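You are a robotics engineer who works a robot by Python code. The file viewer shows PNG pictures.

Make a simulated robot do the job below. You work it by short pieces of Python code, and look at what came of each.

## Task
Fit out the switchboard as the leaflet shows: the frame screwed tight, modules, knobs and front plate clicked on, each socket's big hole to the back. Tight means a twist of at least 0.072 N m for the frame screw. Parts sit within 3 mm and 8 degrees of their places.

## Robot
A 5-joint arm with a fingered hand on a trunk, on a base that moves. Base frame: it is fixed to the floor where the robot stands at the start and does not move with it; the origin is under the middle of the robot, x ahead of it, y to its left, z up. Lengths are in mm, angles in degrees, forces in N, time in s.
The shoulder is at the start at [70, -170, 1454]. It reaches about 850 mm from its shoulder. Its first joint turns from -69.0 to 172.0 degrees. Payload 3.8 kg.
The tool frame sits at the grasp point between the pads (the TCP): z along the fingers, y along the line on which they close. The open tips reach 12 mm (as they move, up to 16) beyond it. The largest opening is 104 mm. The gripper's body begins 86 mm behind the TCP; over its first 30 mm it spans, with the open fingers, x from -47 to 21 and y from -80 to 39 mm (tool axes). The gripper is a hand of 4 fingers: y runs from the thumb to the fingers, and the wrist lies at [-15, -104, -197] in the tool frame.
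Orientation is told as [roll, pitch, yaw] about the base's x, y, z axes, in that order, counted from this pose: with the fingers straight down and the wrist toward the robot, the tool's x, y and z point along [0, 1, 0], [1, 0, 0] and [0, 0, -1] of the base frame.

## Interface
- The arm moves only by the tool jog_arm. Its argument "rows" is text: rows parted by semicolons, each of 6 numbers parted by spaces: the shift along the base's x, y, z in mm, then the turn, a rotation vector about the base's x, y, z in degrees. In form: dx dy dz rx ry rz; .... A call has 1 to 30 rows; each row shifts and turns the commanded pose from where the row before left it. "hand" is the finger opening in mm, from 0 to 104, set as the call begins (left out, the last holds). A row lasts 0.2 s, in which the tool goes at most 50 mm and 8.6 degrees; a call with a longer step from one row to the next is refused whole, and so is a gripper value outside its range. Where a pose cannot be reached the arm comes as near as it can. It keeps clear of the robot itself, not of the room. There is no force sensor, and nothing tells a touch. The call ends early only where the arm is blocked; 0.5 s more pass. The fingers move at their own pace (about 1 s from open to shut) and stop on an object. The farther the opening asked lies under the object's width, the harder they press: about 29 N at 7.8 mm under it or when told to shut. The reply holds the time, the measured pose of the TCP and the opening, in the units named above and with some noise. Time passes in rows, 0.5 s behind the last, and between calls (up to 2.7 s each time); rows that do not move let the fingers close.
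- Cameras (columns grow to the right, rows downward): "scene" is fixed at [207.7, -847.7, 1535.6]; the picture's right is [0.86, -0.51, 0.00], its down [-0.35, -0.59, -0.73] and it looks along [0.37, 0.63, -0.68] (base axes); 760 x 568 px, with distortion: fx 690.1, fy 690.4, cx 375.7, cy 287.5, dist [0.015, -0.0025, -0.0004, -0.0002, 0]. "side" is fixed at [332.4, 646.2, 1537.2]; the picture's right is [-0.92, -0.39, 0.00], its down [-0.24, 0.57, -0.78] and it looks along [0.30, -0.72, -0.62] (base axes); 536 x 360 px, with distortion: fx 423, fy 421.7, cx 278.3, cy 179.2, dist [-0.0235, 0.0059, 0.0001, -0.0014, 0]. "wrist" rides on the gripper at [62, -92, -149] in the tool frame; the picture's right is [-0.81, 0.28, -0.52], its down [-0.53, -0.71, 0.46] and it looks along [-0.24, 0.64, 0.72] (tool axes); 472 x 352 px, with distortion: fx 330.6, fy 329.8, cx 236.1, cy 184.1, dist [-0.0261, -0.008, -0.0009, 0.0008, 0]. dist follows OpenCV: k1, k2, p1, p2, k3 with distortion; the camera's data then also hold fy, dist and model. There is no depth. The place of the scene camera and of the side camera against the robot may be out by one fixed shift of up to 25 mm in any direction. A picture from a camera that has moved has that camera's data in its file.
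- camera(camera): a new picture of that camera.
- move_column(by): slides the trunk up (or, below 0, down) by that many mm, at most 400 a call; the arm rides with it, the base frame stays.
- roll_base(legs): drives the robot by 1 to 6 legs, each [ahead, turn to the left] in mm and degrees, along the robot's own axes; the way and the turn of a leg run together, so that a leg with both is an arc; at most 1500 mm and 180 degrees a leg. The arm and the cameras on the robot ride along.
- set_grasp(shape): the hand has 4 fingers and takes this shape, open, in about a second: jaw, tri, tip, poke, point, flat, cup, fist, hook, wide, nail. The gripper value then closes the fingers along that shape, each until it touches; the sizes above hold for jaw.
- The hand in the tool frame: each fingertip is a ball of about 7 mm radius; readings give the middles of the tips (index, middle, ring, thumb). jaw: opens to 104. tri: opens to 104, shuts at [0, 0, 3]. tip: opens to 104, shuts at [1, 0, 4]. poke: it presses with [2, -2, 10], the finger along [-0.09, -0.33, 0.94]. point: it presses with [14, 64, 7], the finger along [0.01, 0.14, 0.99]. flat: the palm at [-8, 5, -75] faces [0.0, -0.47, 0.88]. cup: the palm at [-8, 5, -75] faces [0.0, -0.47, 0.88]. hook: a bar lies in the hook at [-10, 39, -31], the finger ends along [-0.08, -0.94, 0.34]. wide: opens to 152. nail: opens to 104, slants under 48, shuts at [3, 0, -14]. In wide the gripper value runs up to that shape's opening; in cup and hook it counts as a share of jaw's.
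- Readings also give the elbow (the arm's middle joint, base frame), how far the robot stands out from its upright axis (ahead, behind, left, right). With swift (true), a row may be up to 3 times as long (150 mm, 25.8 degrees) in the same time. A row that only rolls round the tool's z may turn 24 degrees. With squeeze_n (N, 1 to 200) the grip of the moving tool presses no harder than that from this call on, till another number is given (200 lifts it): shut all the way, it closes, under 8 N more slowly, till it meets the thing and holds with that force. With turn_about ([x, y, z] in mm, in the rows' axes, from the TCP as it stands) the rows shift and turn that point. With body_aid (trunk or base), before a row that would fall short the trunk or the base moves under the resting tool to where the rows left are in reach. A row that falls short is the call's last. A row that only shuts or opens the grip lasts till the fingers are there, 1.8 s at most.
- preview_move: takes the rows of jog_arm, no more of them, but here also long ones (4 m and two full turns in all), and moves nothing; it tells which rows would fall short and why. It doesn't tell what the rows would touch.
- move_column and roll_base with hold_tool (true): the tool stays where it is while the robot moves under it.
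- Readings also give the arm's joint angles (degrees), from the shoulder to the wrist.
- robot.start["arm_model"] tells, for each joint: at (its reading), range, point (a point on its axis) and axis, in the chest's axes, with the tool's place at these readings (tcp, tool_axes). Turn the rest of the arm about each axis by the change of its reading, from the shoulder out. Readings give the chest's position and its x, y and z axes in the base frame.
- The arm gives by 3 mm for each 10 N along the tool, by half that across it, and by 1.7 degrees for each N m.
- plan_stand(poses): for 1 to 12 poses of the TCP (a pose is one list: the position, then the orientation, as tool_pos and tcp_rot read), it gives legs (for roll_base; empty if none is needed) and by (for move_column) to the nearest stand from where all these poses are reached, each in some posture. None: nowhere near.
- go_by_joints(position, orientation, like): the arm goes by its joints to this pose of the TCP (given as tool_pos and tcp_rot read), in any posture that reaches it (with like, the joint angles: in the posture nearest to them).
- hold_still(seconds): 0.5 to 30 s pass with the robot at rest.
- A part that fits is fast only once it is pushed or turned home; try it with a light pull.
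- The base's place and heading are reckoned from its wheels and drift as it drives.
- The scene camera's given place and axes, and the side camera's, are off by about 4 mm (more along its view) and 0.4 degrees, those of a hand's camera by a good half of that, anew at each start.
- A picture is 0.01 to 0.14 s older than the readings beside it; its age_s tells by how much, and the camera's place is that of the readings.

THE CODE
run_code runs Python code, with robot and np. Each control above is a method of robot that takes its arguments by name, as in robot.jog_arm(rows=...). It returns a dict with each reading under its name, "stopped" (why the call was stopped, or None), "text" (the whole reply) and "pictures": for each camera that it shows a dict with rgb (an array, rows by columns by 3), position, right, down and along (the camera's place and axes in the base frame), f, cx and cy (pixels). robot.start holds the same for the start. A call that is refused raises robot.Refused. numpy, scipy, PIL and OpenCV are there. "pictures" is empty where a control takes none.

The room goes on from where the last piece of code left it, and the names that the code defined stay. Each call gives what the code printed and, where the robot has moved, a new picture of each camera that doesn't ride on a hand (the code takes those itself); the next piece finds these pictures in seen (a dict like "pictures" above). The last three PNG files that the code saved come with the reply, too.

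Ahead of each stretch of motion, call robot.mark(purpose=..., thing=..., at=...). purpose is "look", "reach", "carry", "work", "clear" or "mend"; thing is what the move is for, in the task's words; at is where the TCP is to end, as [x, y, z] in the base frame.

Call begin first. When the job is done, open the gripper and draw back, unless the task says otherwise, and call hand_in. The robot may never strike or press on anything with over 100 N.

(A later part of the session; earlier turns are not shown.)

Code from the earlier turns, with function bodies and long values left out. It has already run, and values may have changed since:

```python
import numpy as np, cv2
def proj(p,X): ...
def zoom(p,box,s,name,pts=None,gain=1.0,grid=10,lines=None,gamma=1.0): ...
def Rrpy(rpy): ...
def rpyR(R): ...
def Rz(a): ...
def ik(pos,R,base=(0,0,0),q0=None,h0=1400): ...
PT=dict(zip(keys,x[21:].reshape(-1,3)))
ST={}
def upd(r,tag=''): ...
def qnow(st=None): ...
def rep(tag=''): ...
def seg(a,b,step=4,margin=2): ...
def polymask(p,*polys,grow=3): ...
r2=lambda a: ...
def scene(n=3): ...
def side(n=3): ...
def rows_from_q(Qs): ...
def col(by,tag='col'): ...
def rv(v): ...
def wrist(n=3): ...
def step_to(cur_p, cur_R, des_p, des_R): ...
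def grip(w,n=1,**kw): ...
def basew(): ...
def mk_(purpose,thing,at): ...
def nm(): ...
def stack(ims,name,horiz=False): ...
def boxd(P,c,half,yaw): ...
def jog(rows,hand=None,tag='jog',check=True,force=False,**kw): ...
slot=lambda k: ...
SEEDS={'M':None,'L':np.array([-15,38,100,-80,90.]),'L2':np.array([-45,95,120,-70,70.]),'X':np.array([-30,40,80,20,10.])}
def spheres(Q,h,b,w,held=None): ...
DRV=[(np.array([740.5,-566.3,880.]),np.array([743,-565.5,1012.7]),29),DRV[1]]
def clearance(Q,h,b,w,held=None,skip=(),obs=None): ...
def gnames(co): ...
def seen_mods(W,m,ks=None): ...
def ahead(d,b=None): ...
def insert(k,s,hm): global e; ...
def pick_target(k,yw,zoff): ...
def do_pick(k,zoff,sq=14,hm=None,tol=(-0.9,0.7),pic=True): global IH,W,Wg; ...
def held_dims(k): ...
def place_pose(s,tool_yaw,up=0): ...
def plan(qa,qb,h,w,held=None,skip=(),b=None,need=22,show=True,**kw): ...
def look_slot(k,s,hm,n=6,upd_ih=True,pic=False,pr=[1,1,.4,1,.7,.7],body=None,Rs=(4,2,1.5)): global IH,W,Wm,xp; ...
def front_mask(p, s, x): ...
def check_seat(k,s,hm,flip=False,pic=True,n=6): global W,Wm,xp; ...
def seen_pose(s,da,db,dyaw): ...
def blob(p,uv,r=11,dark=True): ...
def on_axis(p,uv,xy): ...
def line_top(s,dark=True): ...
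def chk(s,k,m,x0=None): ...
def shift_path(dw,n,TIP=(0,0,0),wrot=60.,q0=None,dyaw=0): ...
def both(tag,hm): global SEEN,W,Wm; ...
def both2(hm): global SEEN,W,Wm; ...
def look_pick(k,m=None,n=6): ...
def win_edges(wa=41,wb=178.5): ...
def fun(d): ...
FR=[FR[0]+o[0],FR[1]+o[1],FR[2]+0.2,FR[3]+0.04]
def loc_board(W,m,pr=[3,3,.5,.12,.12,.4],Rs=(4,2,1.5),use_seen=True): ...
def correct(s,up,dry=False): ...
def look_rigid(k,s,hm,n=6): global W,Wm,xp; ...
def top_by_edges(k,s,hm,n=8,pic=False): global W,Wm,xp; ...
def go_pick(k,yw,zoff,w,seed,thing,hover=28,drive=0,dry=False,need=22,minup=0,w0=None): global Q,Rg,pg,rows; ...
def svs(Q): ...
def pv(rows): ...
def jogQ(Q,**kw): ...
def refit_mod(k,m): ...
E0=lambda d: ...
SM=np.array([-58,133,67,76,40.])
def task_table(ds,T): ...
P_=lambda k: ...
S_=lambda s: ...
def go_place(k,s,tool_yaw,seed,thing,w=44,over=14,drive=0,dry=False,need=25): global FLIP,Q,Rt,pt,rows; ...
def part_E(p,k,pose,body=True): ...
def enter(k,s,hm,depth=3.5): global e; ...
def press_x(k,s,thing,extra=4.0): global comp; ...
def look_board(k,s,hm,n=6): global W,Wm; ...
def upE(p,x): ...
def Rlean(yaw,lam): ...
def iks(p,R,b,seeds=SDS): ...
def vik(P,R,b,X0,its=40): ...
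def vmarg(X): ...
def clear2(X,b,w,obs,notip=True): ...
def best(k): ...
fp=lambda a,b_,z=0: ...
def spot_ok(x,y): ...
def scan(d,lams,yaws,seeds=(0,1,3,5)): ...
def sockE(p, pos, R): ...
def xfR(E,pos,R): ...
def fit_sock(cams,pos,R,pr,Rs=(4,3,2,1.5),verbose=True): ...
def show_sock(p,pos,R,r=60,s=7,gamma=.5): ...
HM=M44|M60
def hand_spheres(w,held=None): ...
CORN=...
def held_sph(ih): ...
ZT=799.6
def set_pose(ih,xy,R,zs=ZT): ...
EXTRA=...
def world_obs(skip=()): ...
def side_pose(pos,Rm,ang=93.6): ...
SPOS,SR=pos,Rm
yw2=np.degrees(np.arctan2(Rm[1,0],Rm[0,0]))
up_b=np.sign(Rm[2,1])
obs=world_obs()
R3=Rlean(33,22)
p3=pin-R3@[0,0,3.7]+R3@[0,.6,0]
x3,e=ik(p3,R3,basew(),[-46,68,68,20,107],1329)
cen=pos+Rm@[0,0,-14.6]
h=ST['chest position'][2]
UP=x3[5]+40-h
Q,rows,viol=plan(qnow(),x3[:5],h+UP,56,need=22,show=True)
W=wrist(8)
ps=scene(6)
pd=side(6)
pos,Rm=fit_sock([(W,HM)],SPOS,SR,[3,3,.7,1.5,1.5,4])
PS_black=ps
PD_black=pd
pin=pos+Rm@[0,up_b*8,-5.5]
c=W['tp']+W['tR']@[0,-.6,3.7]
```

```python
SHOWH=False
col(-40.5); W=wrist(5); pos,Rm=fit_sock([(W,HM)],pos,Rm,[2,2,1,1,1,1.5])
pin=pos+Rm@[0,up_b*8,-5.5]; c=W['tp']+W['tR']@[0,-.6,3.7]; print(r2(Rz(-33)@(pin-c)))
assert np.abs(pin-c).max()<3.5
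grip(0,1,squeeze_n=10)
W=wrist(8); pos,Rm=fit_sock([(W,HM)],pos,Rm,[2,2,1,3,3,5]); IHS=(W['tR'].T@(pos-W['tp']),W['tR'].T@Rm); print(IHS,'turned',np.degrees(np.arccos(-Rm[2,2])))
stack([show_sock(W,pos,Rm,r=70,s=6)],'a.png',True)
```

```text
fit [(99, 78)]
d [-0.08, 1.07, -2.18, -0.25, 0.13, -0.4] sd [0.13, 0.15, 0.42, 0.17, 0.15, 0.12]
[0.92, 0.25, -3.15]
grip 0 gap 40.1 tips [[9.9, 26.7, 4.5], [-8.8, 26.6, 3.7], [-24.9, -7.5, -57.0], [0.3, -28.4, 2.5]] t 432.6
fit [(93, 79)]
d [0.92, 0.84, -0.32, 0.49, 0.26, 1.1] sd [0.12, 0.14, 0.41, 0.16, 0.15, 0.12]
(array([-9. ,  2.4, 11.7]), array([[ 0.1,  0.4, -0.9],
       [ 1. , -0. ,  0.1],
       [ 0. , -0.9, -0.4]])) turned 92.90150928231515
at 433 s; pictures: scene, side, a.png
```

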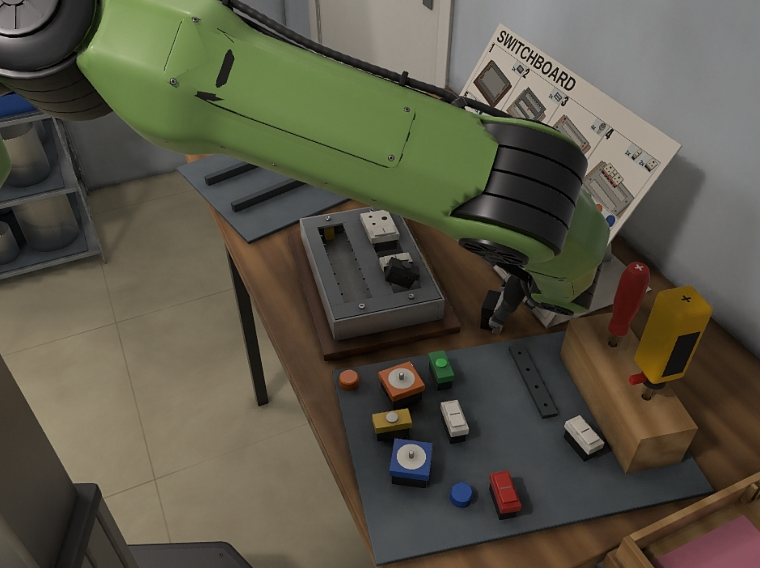

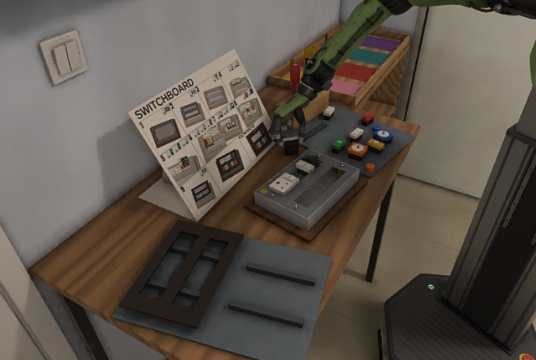

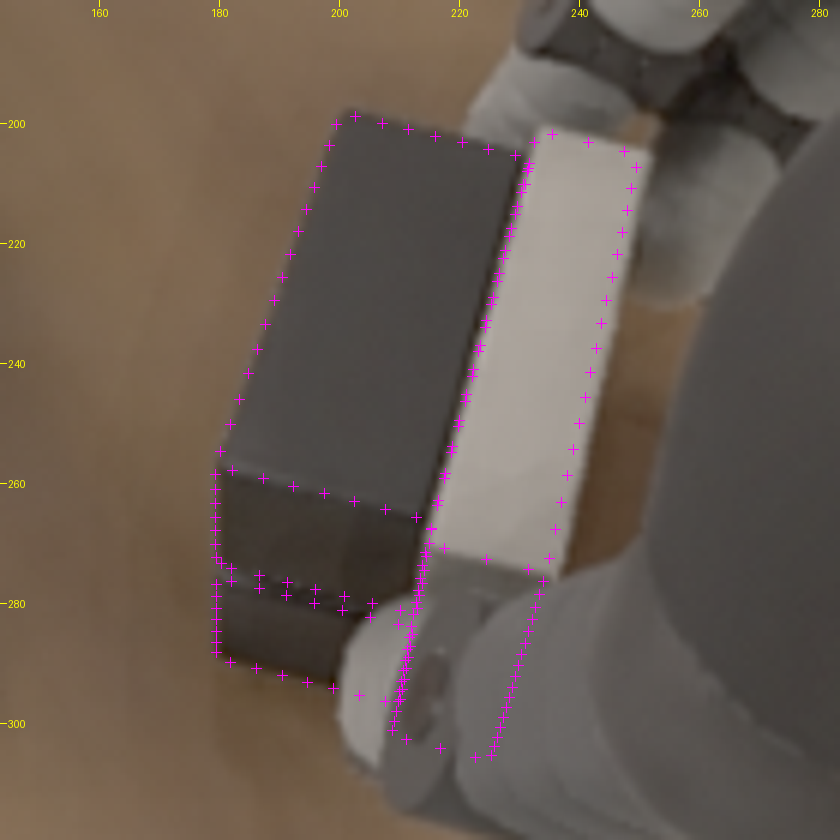

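```python
cam=np.array(W['position']); k=(821.9-cam[2])/(pos[2]-cam[2]); pos_=cam+(pos-cam)*k; print(pos,pos_)
IHS=(W['tR'].T@(pos_-W['tp']),W['tR'].T@Rm); print(IHS[0])
EXTRA[:]=[e for e in EXTRA if e[0]!='sock']; obs=world_obs()
for yw,lam,xy in ((33,-43,(716,-324)),(35,-45,(716,-324)),(33,-43,(714,-328)),(38,-45,(712,-326))):
    R4=Rlean(yw,lam); p4=set_pose(IHS,xy,R4); x4,e=ik(p4,R4,basew(),[-35,66,110,-77,56],1255); print(yw,lam,p4,x4,r2(e),clear2(x4[None],basew(),54,obs),'turned',np.degrees(np.arccos(-(R4@IHS[1])[2,2])))
```

```text
[ 724.7 -330.4  818.2] [ 723.  -331.4  821.9]
[-7.5  0.3  8.3]
33 -43 [ 713.6 -318.8  836.9] [ -36.3   67.9  112.8  -78.5   55.9 1248.1] 0.0 (array([15.8]), ['thumb/box']) turned 157.29303890066453
35 -45 [ 713.1 -318.5  836.3] [ -39.    71.6  115.   -79.6   57.7 1234.9] 0.02 (array([14.3]), ['thumb/box']) turned 159.24893599282157
33 -43 [ 711.6 -322.8  836.9] [ -37.9   68.9  113.2  -78.3   57.6 1249. ] 0.0 (array([17.6]), ['thumb/box']) turned 157.29303890066453
38 -45 [ 708.9 -320.7  836.3] [ -46.    78.4  116.8  -77.4   65.5 1232.5] 0.0 (array([16.2]), ['thumb/box']) turned 159.24893599282157
at 433 s; pictures: none, as the robot has not moved
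```

```python
R4=Rlean(35,-45); p4=set_pose(IHS,(714,-327),R4); x4,e=ik(p4,R4,basew(),[-35,66,110,-77,56],1255); print(p4,x4,clear2(x4[None],basew(),54,obs))
h=ST['chest position'][2]; UP=28
Q,rows,viol=plan(qnow(),x4[:5],h+UP,41,held=held_sph(IHS),need=20,show=True)
```

```text
[ 711.1 -321.5  836.3] [ -40.4   72.5  115.4  -79.5   59.3 1235.5] (array([15.6]), ['thumb/box'])
plan cost 5.2 viol 0.1 rows 14 maxstep 15 mm 5.5 deg 8.5 joint
   0 [ 721. -330.  862.] tilt 22 [-48.  70.  71.  18. 106.] 20 ring leaflet
   1 [ 724. -325.  862.] tilt 18 [-48.  72.  73.  13. 104.] 21 ring leaflet
   2 [ 727. -319.  862.] tilt 14 [-49.  73.  76.   8. 102.] 21 held table
   3 [ 729. -313.  862.] tilt 10 [-49.  74.  80.   1. 100.] 20 held table
   4 [ 731. -308.  863.] tilt 6 [-49.  75.  84.  -6.  98.] 20 held table
   5 [ 732. -304.  865.] tilt 3 [-49.  75.  87. -14.  96.] 20 held leaflet
   6 [ 732. -300.  869.] tilt 6 [-48.  75.  91. -22.  93.] 21 held leaflet
   7 [ 731. -299.  875.] tilt 11 [-47.  75.  95. -31.  90.] 24 held leaflet
   8 [ 729. -299.  883.] tilt 16 [-46.  74.  99. -39.  86.] 29 held leaflet
   9 [ 727. -300.  893.] tilt 21 [-45.  74. 103. -48.  82.] 36 held leaflet
   10 [ 724. -303.  905.] tilt 26 [-44.  73. 106. -56.  77.] 43 held leaflet
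   11 [ 720. -307.  918.] tilt 31 [-43.  73. 109. -63.  72.] 51 held leaflet
   12 [ 717. -312.  932.] tilt 37 [-42.  73. 112. -70.  68.] 60 held leaflet
   13 [ 714. -317.  945.] tilt 41 [-41.  72. 114. -75.  63.] 68 held leaflet
   14 [ 711. -322.  956.] tilt 45 [-40.  73. 115. -80.  59.] 75 held leaflet
at 433 s; pictures: none, as the robot has not moved
```

```python
robot.mark(**mk_('mend','socket module (turn it face up on the table)',p4))
col(UP); jogQ(Q); rep()
W=wrist(6); pos,Rm=W['tp']+W['tR']@IHS[0],W['tR']@IHS[1]; pos,Rm=fit_sock([(W,HM)],pos,Rm,[1,1,1,4,4,4],Rs=(6,4,3,2,1.5))
low=(CORN@Rm.T+pos)[:,2].min(); print('lowest',low,'turned',np.degrees(np.arccos(-Rm[2,2])),'axis tilt',np.degrees(np.arcsin(Rm[2,0])))
stack([show_sock(W,pos,Rm,r=70,s=6)],'a.png',True)
```

```text
t 437.0 tcp [711.8, -318.2, 955.4] [-45.1, 0.0, 35.5] gap 37.1 q [-40.   72.5 115.5 -79.6  58.8] h 1353.6 base [  78.3 -302.1   61.6] model err [ 0.1 -1.9 -0.5] [-0.02, 0.02, -0.09] 
fit [(109, 85)]
d [1.28, 0.25, -1.38, 1.45, 1.35, -0.79] sd [0.23, 0.12, 0.14, 0.12, 0.15, 0.13]
lowest 916.5853891681048 turned 157.3389978716307 axis tilt -4.410967640162982
at 437 s; pictures: scene, side, a.png
```

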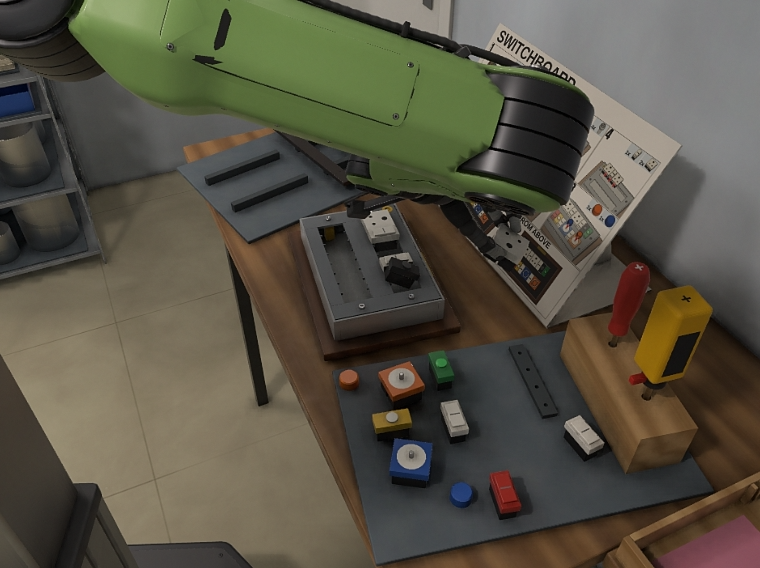

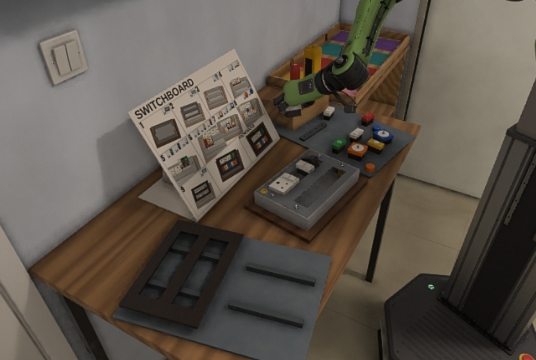

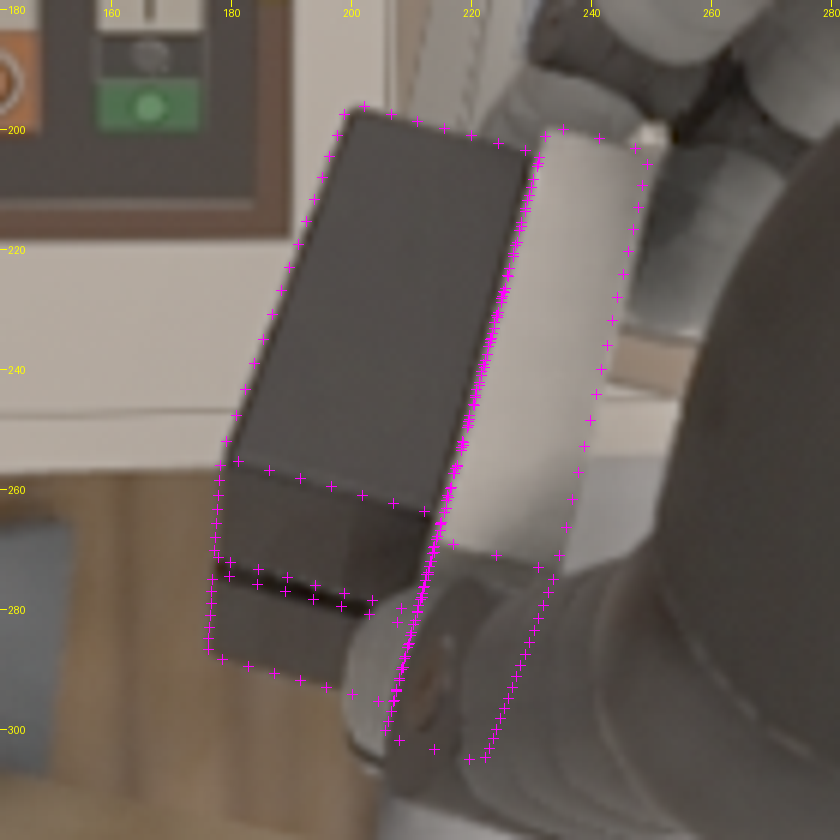

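```python
IHS=(W['tR'].T@(pos-W['tp']),W['tR'].T@Rm); z0=W['tp'][2]
col(-118.5); W=wrist(4); print('moved',W['tp'][2]-z0, W['tp'])
pos,Rm=fit_sock([(W,HM|polymask(W,[(0,0),(217,0),(216,250),(0,320)]))],W['tp']+W['tR']@IHS[0],W['tR']@IHS[1],[1,1,1,3,3,3]); print('lowest',(CORN@Rm.T+pos)[:,2].min(),'turned',np.degrees(np.arccos(-Rm[2,2])))
grip(57,2,squeeze_n=10)
W=wrist(8); pd=side(5); ps=scene(5)
pos,Rm=side_pose(pos,Rm,180)
stack([show_sock(W,pos,Rm,r=80,s=6),show_sock(pd,pos,Rm,r=40,s=12)],'a.png',True)
```

```text
moved -117.84294878063713 [ 711.2 -319.3  837.3]
fit [(124, 100)]
d [-1.13, 0.35, 1.1, -0.4, 0.18, 0.35] sd [0.51, 0.32, 0.26, 0.11, 0.09, 0.2]
lowest 799.6472539557388 turned 157.12585102488563
grip 57 gap 57.3 tips [[9.0, 35.5, 4.1], [-9.6, 34.4, 3.8], [-25.3, -7.0, -55.9], [-0.2, -37.0, 3.4]] t 440.2
at 440 s; pictures: scene, side, a.png
```

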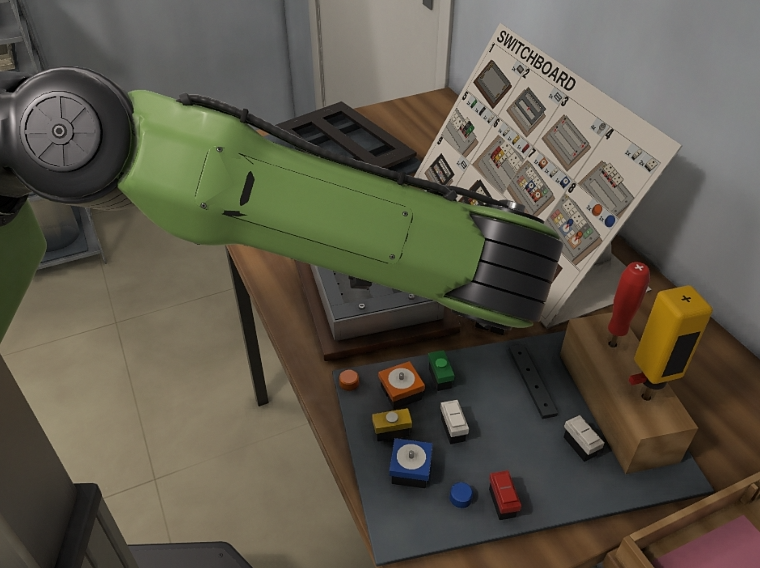

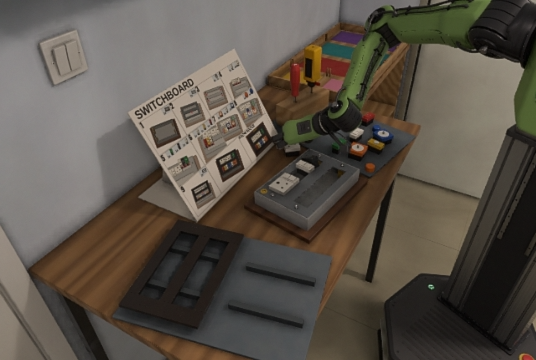

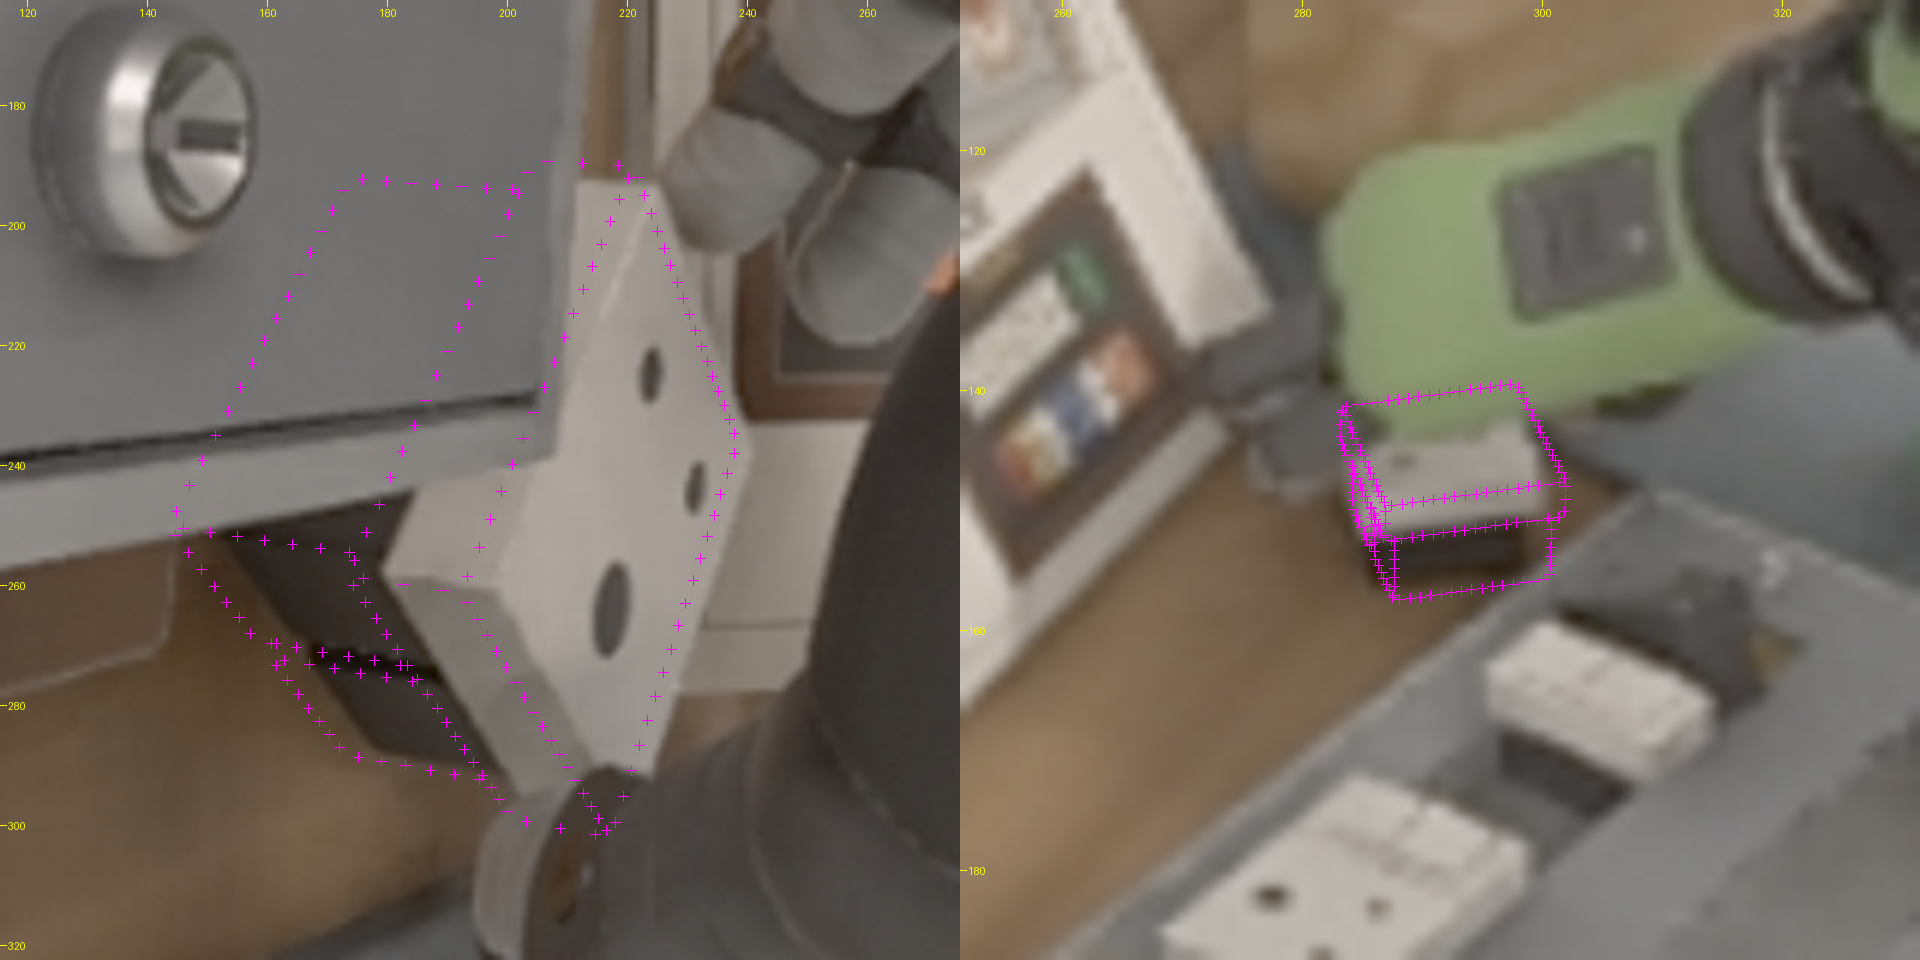

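```python
SHOWH=True
mb=polymask(W,[(0,0),(213,0),(210,242),(0,275)])
R0_=Rz(np.degrees(np.arctan2(Rm[1,0],Rm[0,0]))+180); pos0=pos+[4,-3,0]; pos0[2]=ZT+29.3
pos,Rm=fit_sock([(W,HM|mb)],pos0,R0_,[4,4,.5,.1,.1,4],Rs=(7,5,3,2,1.5)); ywS=np.degrees(np.arctan2(Rm[1,0],Rm[0,0])); print(pos,ywS)
def modE3(p,pos,R,w=1,extra=None):
    c=R.T@(np.array(p['position'])-pos); out=[]; bx=[]
    for a,b_,z0,z1 in ((45,22.5*w-.64,-10.2,0),(39.5,22.5*w-3.05,-29.3,-10.2)):
        lo=np.array([-a/2,-b_/2,z0]); hi=np.array([a/2,b_/2,z1]); bx.append((lo,hi)); vs={(ax,s):(c[ax]>hi[ax] if s else c[ax]<lo[ax]) for ax in range(3) for s in (0,1)}
        for ax in range(3):
            o=[i for i in range(3) if i!=ax]
            for s0 in (0,1):
                for s1 in (0,1):
                    if vs[o[0],s0] or vs[o[1],s1]:
                        A=lo.copy(); A[o[0]]=(hi if s0 else lo)[o[0]]; A[o[1]]=(hi if s1 else lo)[o[1]]; B=A.copy(); B[ax]=hi[ax]; out.append(seg(A,B,2.5,1.5))
    E=np.vstack(out); keep=np.ones(len(E),bool)
    for lo,hi in bx:
        d=c-E[:,:3]; t0=(lo+.25-E[:,:3])/d; t1=(hi-.25-E[:,:3])/d; tn=np.minimum(t0,t1).max(1); tf=np.maximum(t0,t1).min(1); keep&=~((tn<tf)&(tf>0))
    return E[keep]
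# black: corners in the scene picture
obsB=[((-22.5,10.93,0),(390.7,256.6)),((22.5,10.93,0),(417.8,266)),((22.5,-10.93,0),(419.2,274.8)),((-22.5,-10.93,0),(392.3,265.3)),((22.5,-10.93,-10.2),(416.3,280)),((-22.5,-10.93,-10.2),(389.8,270.5)),((-19.75,-9.7,-29.3),(385.2,279.8)),((19.75,-9.7,-29.3),(408.7,287.8))]
from scipy.optimize import least_squares
def PB(x): return fp(x[0],x[1],x[2]),Rz(FR[3])@rv(x[3:])
def resB(x):
    p,R=PB(x); r=(proj(PS_black,np.array([o[0] for o in obsB])@R.T+p)-np.array([o[1] for o in obsB])).ravel()
    return np.r_[r,(proj(PD_black,np.array([[-22.5,-10.93,0],[-22.5,10.93,0]])@R.T+p)-[[316.3,155.6],[311.5,159.5]]).ravel()*.7,((np.array([-19.75,0,-29.3])@R.T+p)[2]-FR[2])*.5]
r=least_squares(resB,[45,-64,25,0,30,0]); print(r2(r.x),r2(r.fun)); BP,BR=PB(r.x)
stack([show_sock(W,pos,Rm,r=80,s=4),zoom(PS_black,(375,245,430,300),12,None,gamma=.45,pts=proj(PS_black,xfR(modE3(PS_black,BP,BR),BP,BR)[:,:3])),zoom(PD_black,(292,145,327,180),18,None,gamma=.4,pts=proj(PD_black,xfR(modE3(PD_black,BP,BR),BP,BR)[:,:3]))],'a.png',True)
```

```text
fit [(118, 87)]
d [2.11, 0.24, -0.21, 0.05, 0.08, -0.77] sd [0.28, 0.17, 0.14, 0.09, 0.08, 0.13]
[ 714.6 -322.2  828.7] -144.40361119475415
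[43.16, -56.53, 17.6, -0.71, 27.75, -10.31] [-0.06, -0.51, -0.09, -0.5, 0.81, 0.04, 0.22, 0.12, 0.28, -0.04, -0.62, 0.18, -0.58, 0.59, -0.21, 0.52, -0.16, 0.1, -0.89, -0.05, 0.39]
at 440 s; pictures: a.png
```

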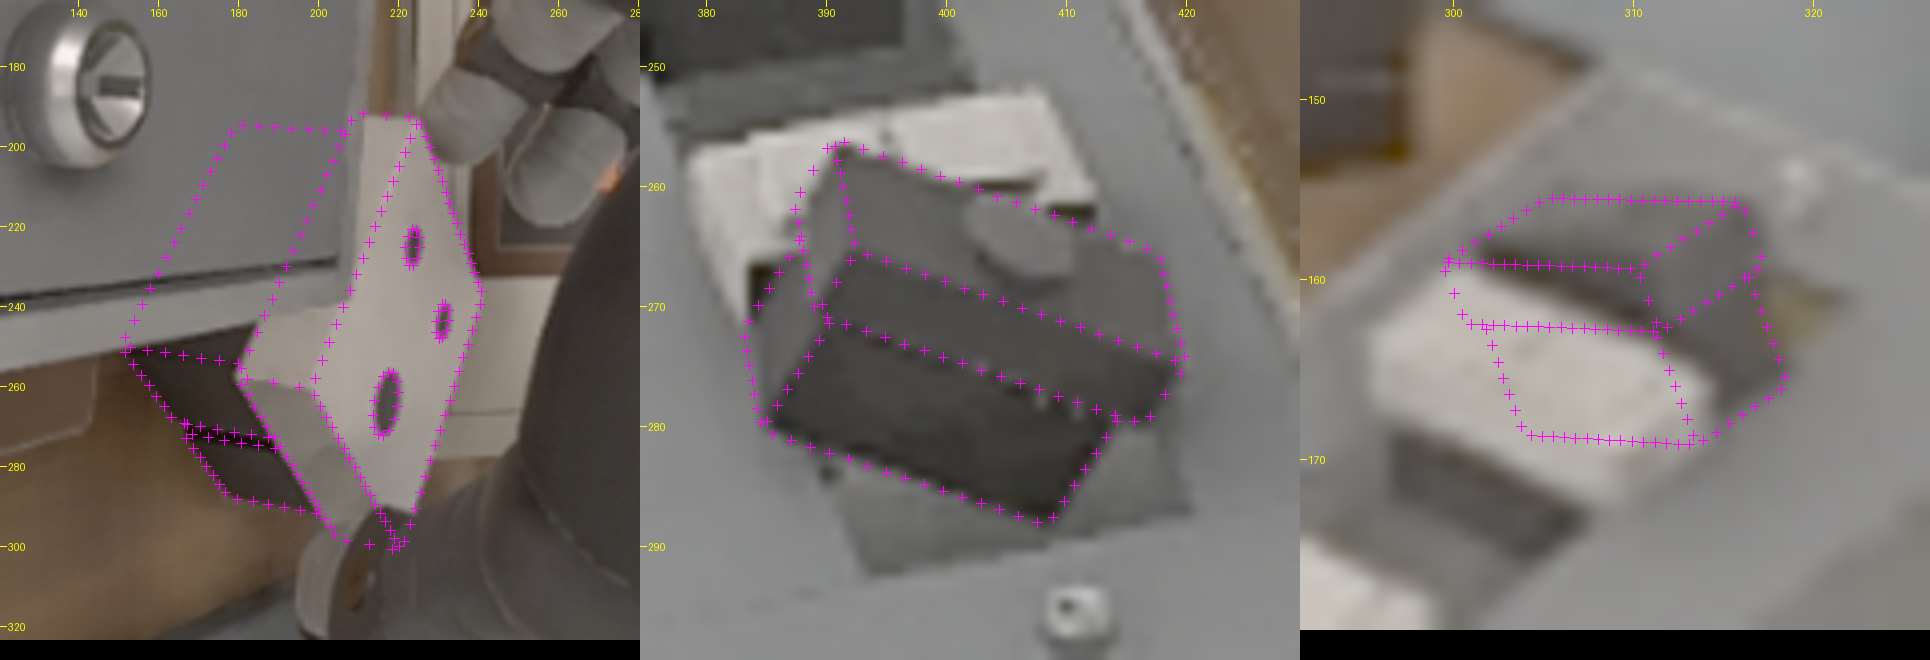

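```python
EXTRA[:]=[e for e in EXTRA if e[0]!='blackloose']+[('blackloose',np.r_[fp(38,-57)[:2],866],np.array([27,16,15]),FR[3]-8)]
obs=world_obs()
pS=np.r_[pos[:2],ZT+29.3+1.3]; 
for d in (0,-40,-60,-70,-80,-90,-100,-120):
    b=ahead(d); o=[]
    for nm_,p_,R_,sd in (('pick',pS,Rrpy([0,0,ywS+180]),[-52,75,86,-12,95]),('slot',np.r_[slot('S1')[:2],FR[2]+14],Rrpy([0,0,FR[3]+180]),SM),('slotb',np.r_[slot('black')[:2],FR[2]+14],Rrpy([0,0,FR[3]+180]),SM),('blackY',BP,Rlean(70,28),[-50,90,85,40,100]),('blackYv',np.r_[slot('black')[:2],FR[2]+26],Rlean(75,0),[-50,90,85,10,90]),('blackX',BP,Rrpy([0,0,-22])@rv([-28,0,0]),SEEDS['L']),('blackX2',BP,Rrpy([0,0,-22])@rv([28,0,0]),SEEDS['L'])):
        X,e=vik(p_,R_[None],b,np.r_[sd,1250],its=60); c,who=clear2(X,b,50,[o_ for o_ in obs if o_[0] not in('blackloose','black')]); o.append('%s h%.0f m%.0f c%.0f%s'%(nm_,X[0,5],vmarg(X)[0],c[0],'' if e[0]<.3 else '!'))
    print(d,np.round(b),' | '.join(o))
print((Rrpy([0,0,-22])@rv([28,0,0]))[:,2],BR[:,2])
```

```text
0 [  79. -303.   61.] pick h1332 m14 c30 | slot h1236 m0 c2! | slotb h1293 m0 c30! | blackY h1291 m13 c-11 | blackYv h1342 m12 c1 | blackX h976 m0 c-52! | blackX2 h1487 m15 c-53!
-40 [  60. -338.   61.] pick h1300 m11 c30 | slot h1180 m4 c2 | slotb h1252 m0 c9! | blackY h1259 m15 c-11 | blackYv h1312 m13 c1 | blackX h1001 m0 c-77! | blackX2 h1487 m0 c-30!
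-60 [  50. -355.   61.] pick h1286 m10 c30 | slot h1141 m7 c2 | slotb h1228 m0 c1! | blackY h1240 m17 c-11 | blackYv h1297 m13 c1 | blackX h1006 m0 c-73! | blackX2 h1487 m0 c-2!
-70 [  45. -364.   61.] pick h1279 m9 c30 | slot h1117 m9 c2 | slotb h1215 m0 c1! | blackY h1230 m18 c-11 | blackYv h1289 m14 c1 | blackX h1007 m0 c-68! | blackX2 h1487 m15 c92!
-80 [  40. -373.   61.] pick h1273 m9 c30 | slot h1086 m11 c2 | slotb h1201 m1 c1 | blackY h1219 m19 c-11 | blackYv h1282 m14 c1 | blackX h1008 m0 c-65! | blackX2 h1487 m0 c37!
-90 [  36. -382.   61.] pick h1267 m8 c30 | slot h1041 m11 c2 | slotb h1185 m2 c1 | blackY h1208 m19 c-11 | blackYv h1273 m14 c1 | blackX h1009 m0 c-63! | blackX2 h1487 m0 c41!
-100 [  31. -390.   61.] pick h1261 m7 c30 | slot h905 m7 c3! | slotb h1168 m4 c1 | blackY h1196 m20 c-11 | blackYv h1265 m15 c1 | blackX h1009 m0 c-61! | blackX2 h1487 m0 c1!
-120 [  21. -408.   61.] pick h1250 m6 c30 | slot h950 m7 c-7! | slotb h1125 m7 c1 | blackY h1170 m22 c-11 | blackYv h1248 m15 c1 | blackX h957 m0 c-78! | blackX2 h1487 m0 c24!
[-0.4  0.2 -0.9] [ 0.4 -0.1  0.9]
at 440 s; pictures: none, as the robot has not moved
```

```python
def detail(b,p_,R_,sd,w=45):
    X,e=vik(p_,R_[None],b,np.r_[sd,1250],its=80); P,r,N=spheres(X[:,:5],X[:,5],b,w); N=np.array(N); o=[]
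    for part in ('upper','fore','wrist','cam'):
        m=N==part; D=[(float((boxd(P[:,m],c,hf,y)-r[m]).min()),n) for n,c,hf,y in obs]
        for (a,c,rr),n in zip(DRV,('driver','reddriver')):
            t=np.clip((P[:,m]-a)@(c-a)/((c-a)@(c-a)),0,1); D.append((float((np.linalg.norm(P[:,m]-a-t[...,None]*(c-a),axis=-1)-rr-r[m]).min()),n))
        o_=PT['leaf_br']; u=PT['leaf_bl']-o_; v=PT['leaf_tr']-o_; s=np.clip((P[:,m]-o_)@u/(u@u),0,1); t=np.clip((P[:,m]-o_)@v/(v@v),0,1); D.append((float((np.linalg.norm(P[:,m]-(o_+s[...,None]*u+t[...,None]*v),axis=-1)-r[m]).min()),'leaflet'))
        d_=min(D); o.append('%s %.0f %s'%(part,*d_))
    S=[]
    for dd in ([2,0,0],[0,2,0]):
        X2,_=vik(p_+dd,R_[None],b,X[0],its=30); S.append(np.round((X2-X)[0]/2,2).tolist())
    print(np.round(b),np.round(X[0]),r2(e[0]),'m%.0f'%vmarg(X)[0],o,S); return X[0]
pI=np.r_[slot('S1')[:2],FR[2]+14]; RI=Rrpy([0,0,FR[3]+180])
for d in (-40,-50,-60,-70): detail(ahead(d),pI,RI,SM)
for d,t in ((0,10),(0,15),(-30,8),(-30,12),(-60,6),(-60,12)):
    b=ahead(d)+[0,0,t]; detail(b,pI,RI,SM); X,e=vik(pS,Rrpy([0,0,ywS+180])[None],b,np.r_[-52,75,86,-12,95,1250],its=60); print('    pick',np.round(X[0]),r2(e[0]))
```

```text
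[  60. -338.   61.] [ -62.  131.   71.   69.   36. 1180.] 0.0 m4 ['upper 294 reddriver', 'fore 117 leaflet', 'wrist 81 blackloose', 'cam 123 blackloose'] [[0.01, 0.01, -0.27, 0.27, 0.01, -0.95], [0.16, 0.1, -0.01, 0.12, 0.16, -1.44]]
[  55. -346.   61.] [ -61.  131.   69.   72.   37. 1162.] 0.0 m5 ['upper 288 reddriver', 'fore 117 leaflet', 'wrist 81 blackloose', 'cam 123 blackloose'] [[0.01, 0.01, -0.28, 0.29, 0.01, -1.07], [0.17, 0.1, -0.02, 0.14, 0.17, -1.63]]
[  50. -355.   61.] [ -59.  132.   68.   74.   39. 1141.] 0.0 m7 ['upper 281 reddriver', 'fore 117 leaflet', 'wrist 81 blackloose', 'cam 123 blackloose'] [[0.02, 0.01, -0.29, 0.31, 0.02, -1.24], [0.19, 0.11, -0.04, 0.17, 0.18, -1.9]]
[  45. -364.   61.] [ -57.  133.   66.   78.   41. 1117.] 0.0 m9 ['upper 274 reddriver', 'fore 117 leaflet', 'wrist 81 blackloose', 'cam 123 blackloose'] [[0.03, 0.02, -0.32, 0.34, 0.03, -1.49], [0.22, 0.12, -0.07, 0.22, 0.2, -2.32]]
[  79. -303.   71.] [ -66.  114.   72.   59.   26. 1293.] 74.36 m0 ['upper 347 reddriver', 'fore 131 leaflet', 'wrist 122 W2', 'cam 151 blackloose'] [[0.0, 0.0, -0.23, 0.23, 0.01, -0.61], [0.0, 0.09, 0.0, 0.03, 0.12, -0.68]]
    pick [ -44.   56.   69.   -4.   83. 1413.] 0.0
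[  79. -303.   76.] [ -66.  107.   70.   59.   23. 1312.] 93.68 m0 ['upper 354 leaflet', 'fore 134 leaflet', 'wrist 127 W2', 'cam 153 blackloose'] [[0.0, 0.01, -0.23, 0.23, 0.01, -0.61], [0.0, 0.09, 0.0, 0.02, 0.12, -0.56]]
    pick [ -38.   48.   53.    5.   78. 1455.] 0.0
[  64. -329.   69.] [ -66.  119.   69.   64.   30. 1254.] 38.24 m0 ['upper 325 reddriver', 'fore 125 leaflet', 'wrist 106 W2', 'cam 139 blackloose'] [[0.0, 0.0, -0.25, 0.25, 0.01, -0.75], [0.0, 0.09, -0.01, 0.06, 0.13, -0.85]]
    pick [ -49.   67.   78.  -10.   93. 1365.] 0.0
[  64. -329.   73.] [ -66.  114.   68.   63.   28. 1274.] 58.9 m0 ['upper 335 reddriver', 'fore 129 leaflet', 'wrist 115 W2', 'cam 145 blackloose'] [[0.0, 0.01, -0.24, 0.25, 0.01, -0.73], [0.0, 0.09, -0.01, 0.04, 0.12, -0.72]]
    pick [ -46.   59.   70.   -5.   89. 1397.] 0.0
[  50. -355.   67.] [ -66.  124.   66.   70.   35. 1204.] 0.0 m0 ['upper 299 reddriver', 'fore 117 leaflet', 'wrist 81 blackloose', 'cam 123 blackloose'] [[0.01, 0.01, -0.27, 0.28, 0.01, -0.97], [0.12, 0.1, -0.02, 0.09, 0.14, -1.11]]
    pick [ -53.   78.   84.  -13.  104. 1323.] 0.0
[  50. -355.   73.] [ -66.  116.   64.   68.   31. 1242.] 33.88 m0 ['upper 318 reddriver', 'fore 125 leaflet', 'wrist 103 W2', 'cam 136 blackloose'] [[0.0, 0.01, -0.26, 0.27, 0.01, -0.89], [0.0, 0.09, -0.02, 0.06, 0.13, -0.85]]
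    pick [ -49.   67.   75.   -9.   97. 1365.] 0.0
at 440 s; pictures: none, as the robot has not moved
```

```python
SPOS,SR=pos,Rm; EXTRA.append(('sock',np.r_[pos[:2],814.5],np.array([22.5,22.5,14.7]),ywS))
b=ahead(-60); Rg=Rrpy([0,0,ywS+180]); pg=np.r_[pos[:2],pos[2]+1.3]+Rg@[0.3,0.8,0]; xg,e=ik(pg,Rg,b,[-52,75,86,-12,95],1290); print(xg,e)
h=ST['chest position'][2]; UP=xg[5]+32-h; print(UP)
print(min((clearance(qnow(),h+UP,ahead(d),57)[0][0],clearance(qnow(),h+UP,ahead(d),57)[1][0]) for d in np.linspace(0,-60,7)))
Q,rows,viol=plan(qnow(),xg[:5],h+UP,57,b=b,need=20,show=True)
```

```text
[ -56.    90.4   90.6  -15.7  111.6 1285.1] 8.843076047586715e-05
78.72591878722619
(np.float64(63.20706809519959), ('tip', 'leaflet'))
plan cost 3.5 viol 0.0 rows 10 maxstep 15 mm 7.3 deg 8.4 joint
   0 [ 683. -373.  917.] tilt 45 [-40.  72. 115. -79.  59.] 70 tip sock
   1 [ 685. -367.  910.] tilt 41 [-40.  72. 114. -76.  63.] 65 tip sock
   2 [ 687. -359.  900.] tilt 36 [-41.  72. 113. -72.  68.] 57 tip sock
   3 [ 690. -351.  890.] tilt 30 [-42.  73. 111. -66.  75.] 48 tip sock
   4 [ 693. -341.  879.] tilt 24 [-43.  74. 108. -58.  83.] 39 tip sock
   5 [ 697. -334.  870.] tilt 18 [-45.  76. 105. -50.  90.] 31 tip sock
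   6 [ 701. -329.  864.] tilt 13 [-48.  79. 102. -42.  97.] 26 tip sock
   7 [ 705. -325.  861.] tilt 8 [-50.  82.  99. -34. 102.] 23 tip sock
   8 [ 709. -323.  860.] tilt 5 [-52.  85.  96. -26. 106.] 22 tip sock
   9 [ 713. -322.  861.] tilt 2 [-54.  88.  93. -20. 109.] 23 tip sock
   10 [ 715. -321.  862.] tilt 0 [-56.  90.  91. -16. 112.] 24 tip sock
at 440 s; pictures: none, as the robot has not moved
```

```python
robot.mark(**mk_('mend','socket module (pick it up face up)',pg))
col(UP); r=upd(robot.roll_base(legs=[[-60.,0]]),'base'); assert not r['stopped'],r['text']
jogQ(Q); rep()
W=wrist(8); pos,Rm=fit_sock([(W,HM)],SPOS,SR,[4,4,.3,.1,.1,2],Rs=(8,5,3,2,1.5)); print(pos,np.degrees(np.arctan2(Rm[1,0],Rm[0,0])))
print('offset in tool',r2(W['tR'].T@(pos-W['tp'])),rpyR(W['tR']))
stack([show_sock(W,pos,Rm,r=80,s=6)],'a.png',True)
```

```text
clock: 445.2
tool_pos: [711.4, -317.8, 858.0]
tcp_rot: [-4.0, -3.7, 33.0]
finger_gap: 57.4
shape: tri
fingertips: [[9.0, 35.5, 4.1], [-9.6, 34.4, 3.8], [-25.2, -7.5, -54.5], [-0.2, -37.0, 3.4]]
joint angles: [-52.6, 85.9, 0.0, 95.8, 0.0, -27.0, 106.1]
elbow: [531.9, -533.7, 1275.5]
out of reach, approached as far as the arm can: row 9 (row 9: the arm can't take that pose from this posture; short by 3.0 mm and 3.0 degrees)
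joints allow a turn about the tool's z of: [0.0, 0.0]
trunk travel left (down, up): [-766.0, 174.0]
robot x, y, heading: [50.3, -351.5, 61.6]
stands out: [404.0, 272.0, 309.0
Traceback (most recent call last):
  File "code336", line 3, in <module>
    jogQ(Q); rep()
    ~~~~^^^
  File "code281", line 13, in jogQ
    if 'out of reach' in r['text']: print(r['text'][:600]); raise RuntimeError('fell short')
                                                            ^^^^^^^^^^^^^^^^^^^^^^^^^^^^^^^^
RuntimeError: fell short
at 445 s; pictures: scene, side
```

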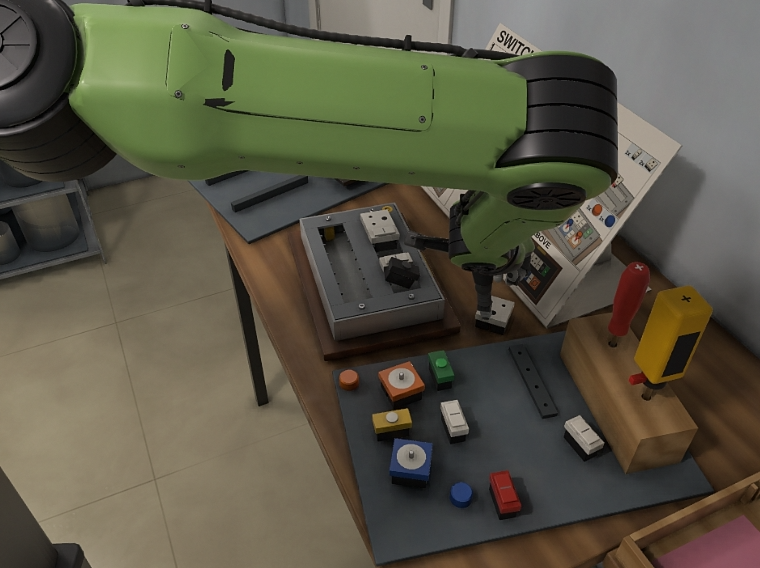

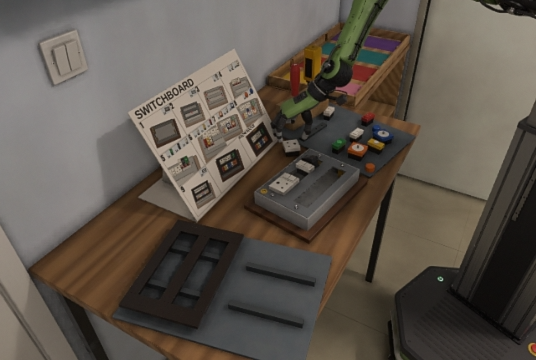

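```python
rep(); W=wrist(8); pos,Rm=fit_sock([(W,HM)],SPOS,SR,[4,4,.3,.1,.1,2],Rs=(8,5,3,2,1.5)); ywS=np.degrees(np.arctan2(Rm[1,0],Rm[0,0])); print(pos,ywS)
Rg=Rrpy([0,0,ywS+180]); pg=np.r_[pos[:2],pos[2]+1.3]+Rg@[0.3,0.8,0]
qa,qb,dh,e_=step_to(W['tp'],W['tR'],pg,Rg); print(qa,qb,dh,e_)
for n in (2,3,4,5,6,8):
    Q=qa+(qb-qa)*np.linspace(0,1,n+1)[:,None]; print(n,pv(rows_from_q(Q)))
print(r2(rows_from_q(np.array([qa,qb]))))
stack([show_sock(W,pos,Rm,r=80,s=6)],'a.png',True)
```

```text
t 445.2 tcp [711.4, -317.8, 858.0] [-4.0, -3.7, 33.0] gap 57.4 q [-52.6  85.9  95.8 -27.  106.1] h 1313.4 base [  50.7 -352.9   61.6] model err [ 1.  -0.5  0.1] [-0.01, -0.04, -0.01] 
fit [(140, 113)]
d [0.52, 0.84, -0.32, -0.07, -0.01, -0.16] sd [0.12, 0.03, 0.17, 0.09, 0.08, 0.11]
[ 715.1 -321.3  828.4] -144.56250168074249
[-52.8  86.2  95.7 -26.9 106.4] [-55.9  90.   90.5 -15.7 111.2] -26.429555791968596 0.005804582365071628
2 every row is in reach
3 every row is in reach
4 every row is in reach
5 every row is in reach
6 every row is in reach
8 every row is in reach
[[3.8, -0.85, -1.51, 1.27, 5.27, 2.85]]
at 445 s; pictures: scene, side, a.png
```

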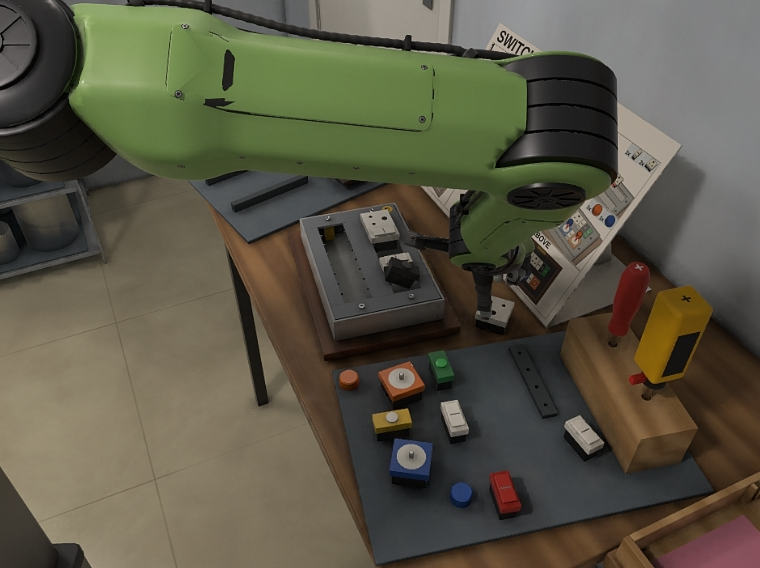

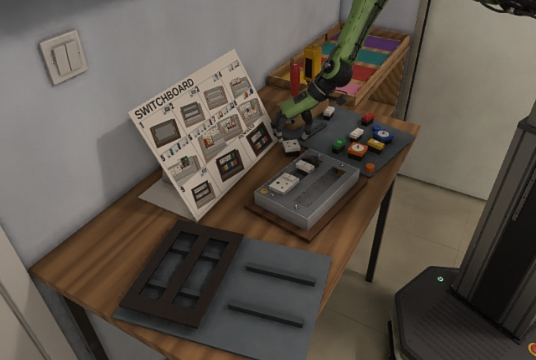

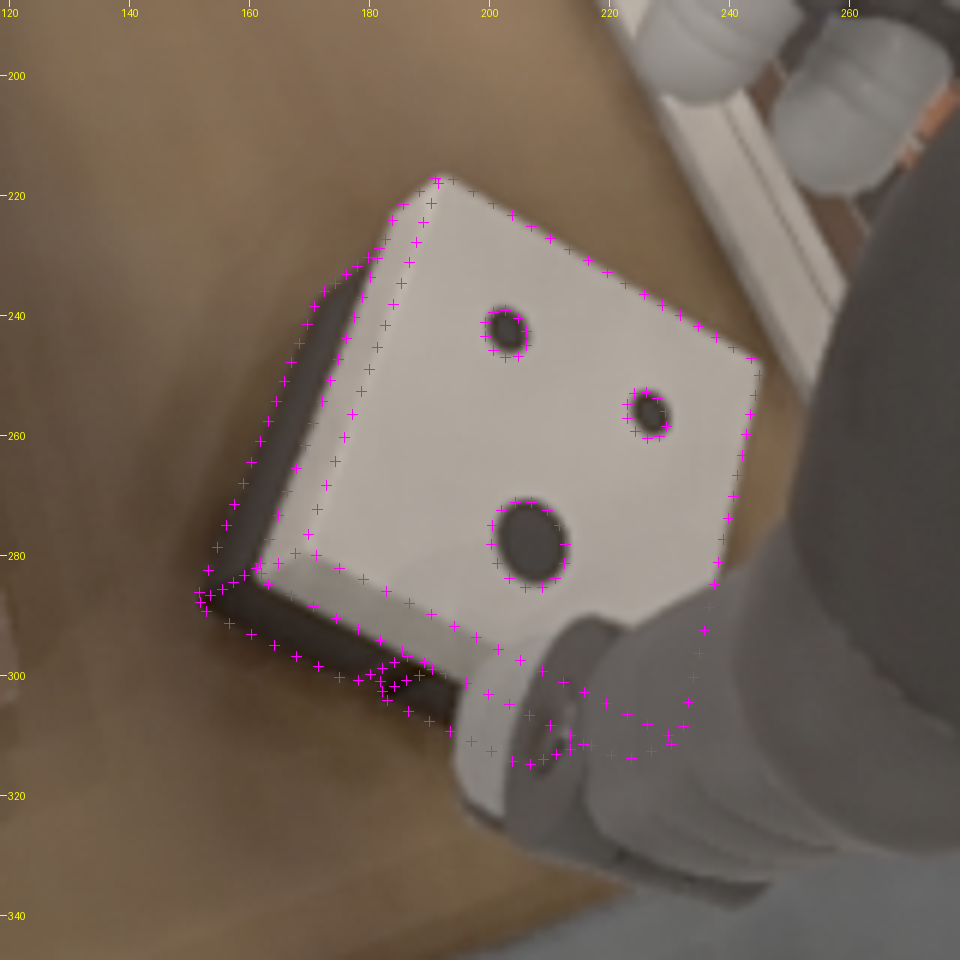

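```python
Q=qa+(qb-qa)*np.linspace(0,1,4)[:,None]; r=jog(rows_from_q(Q)); assert 'out of reach' not in r['text']; rep()
W=wrist(4); pos,Rm=fit_sock([(W,HM)],pos,Rm,[2,2,.3,.1,.1,1],Rs=(4,2,1.5)); off=W['tR'].T@(pos-W['tp']); print('off',r2(off),rpyR(W['tR']))
assert abs(off[0])<3 and abs(off[1])<3
col(-(off[2]-1.3)); W=wrist(4); pos,Rm=fit_sock([(W,HM)],pos,Rm,[2,2,.6,.1,.1,1],Rs=(4,2,1.5)); off=W['tR'].T@(pos-W['tp']); print('off',r2(off))
```

```text
t 446.4 tcp [715.0, -319.0, 857.6] [0.3, -0.2, 35.3] gap 57.4 q [-55.5  89.5  90.5 -15.9 111.2] h 1313.3 base [  50.5 -353.2   61.6] model err [-0.1 -0.3  1. ] [-0.04, 0.05, 0.09] 
fit [(139, 112)]
d [-0.49, -0.77, 0.16, -0.04, 0.05, 0.05] sd [0.1, 0.03, 0.18, 0.09, 0.09, 0.1]
off [-0.43, -1.06, 28.52] [ 0.3 -0.2 35. ]
fit [(115, 93)]
d [1.09, -0.08, -0.07, -0.04, 0.03, 0.08] sd [0.17, 0.05, 0.25, 0.09, 0.09, 0.12]
off [-1.41, -1.07, 2.0]
at 447 s; pictures: scene, side
```

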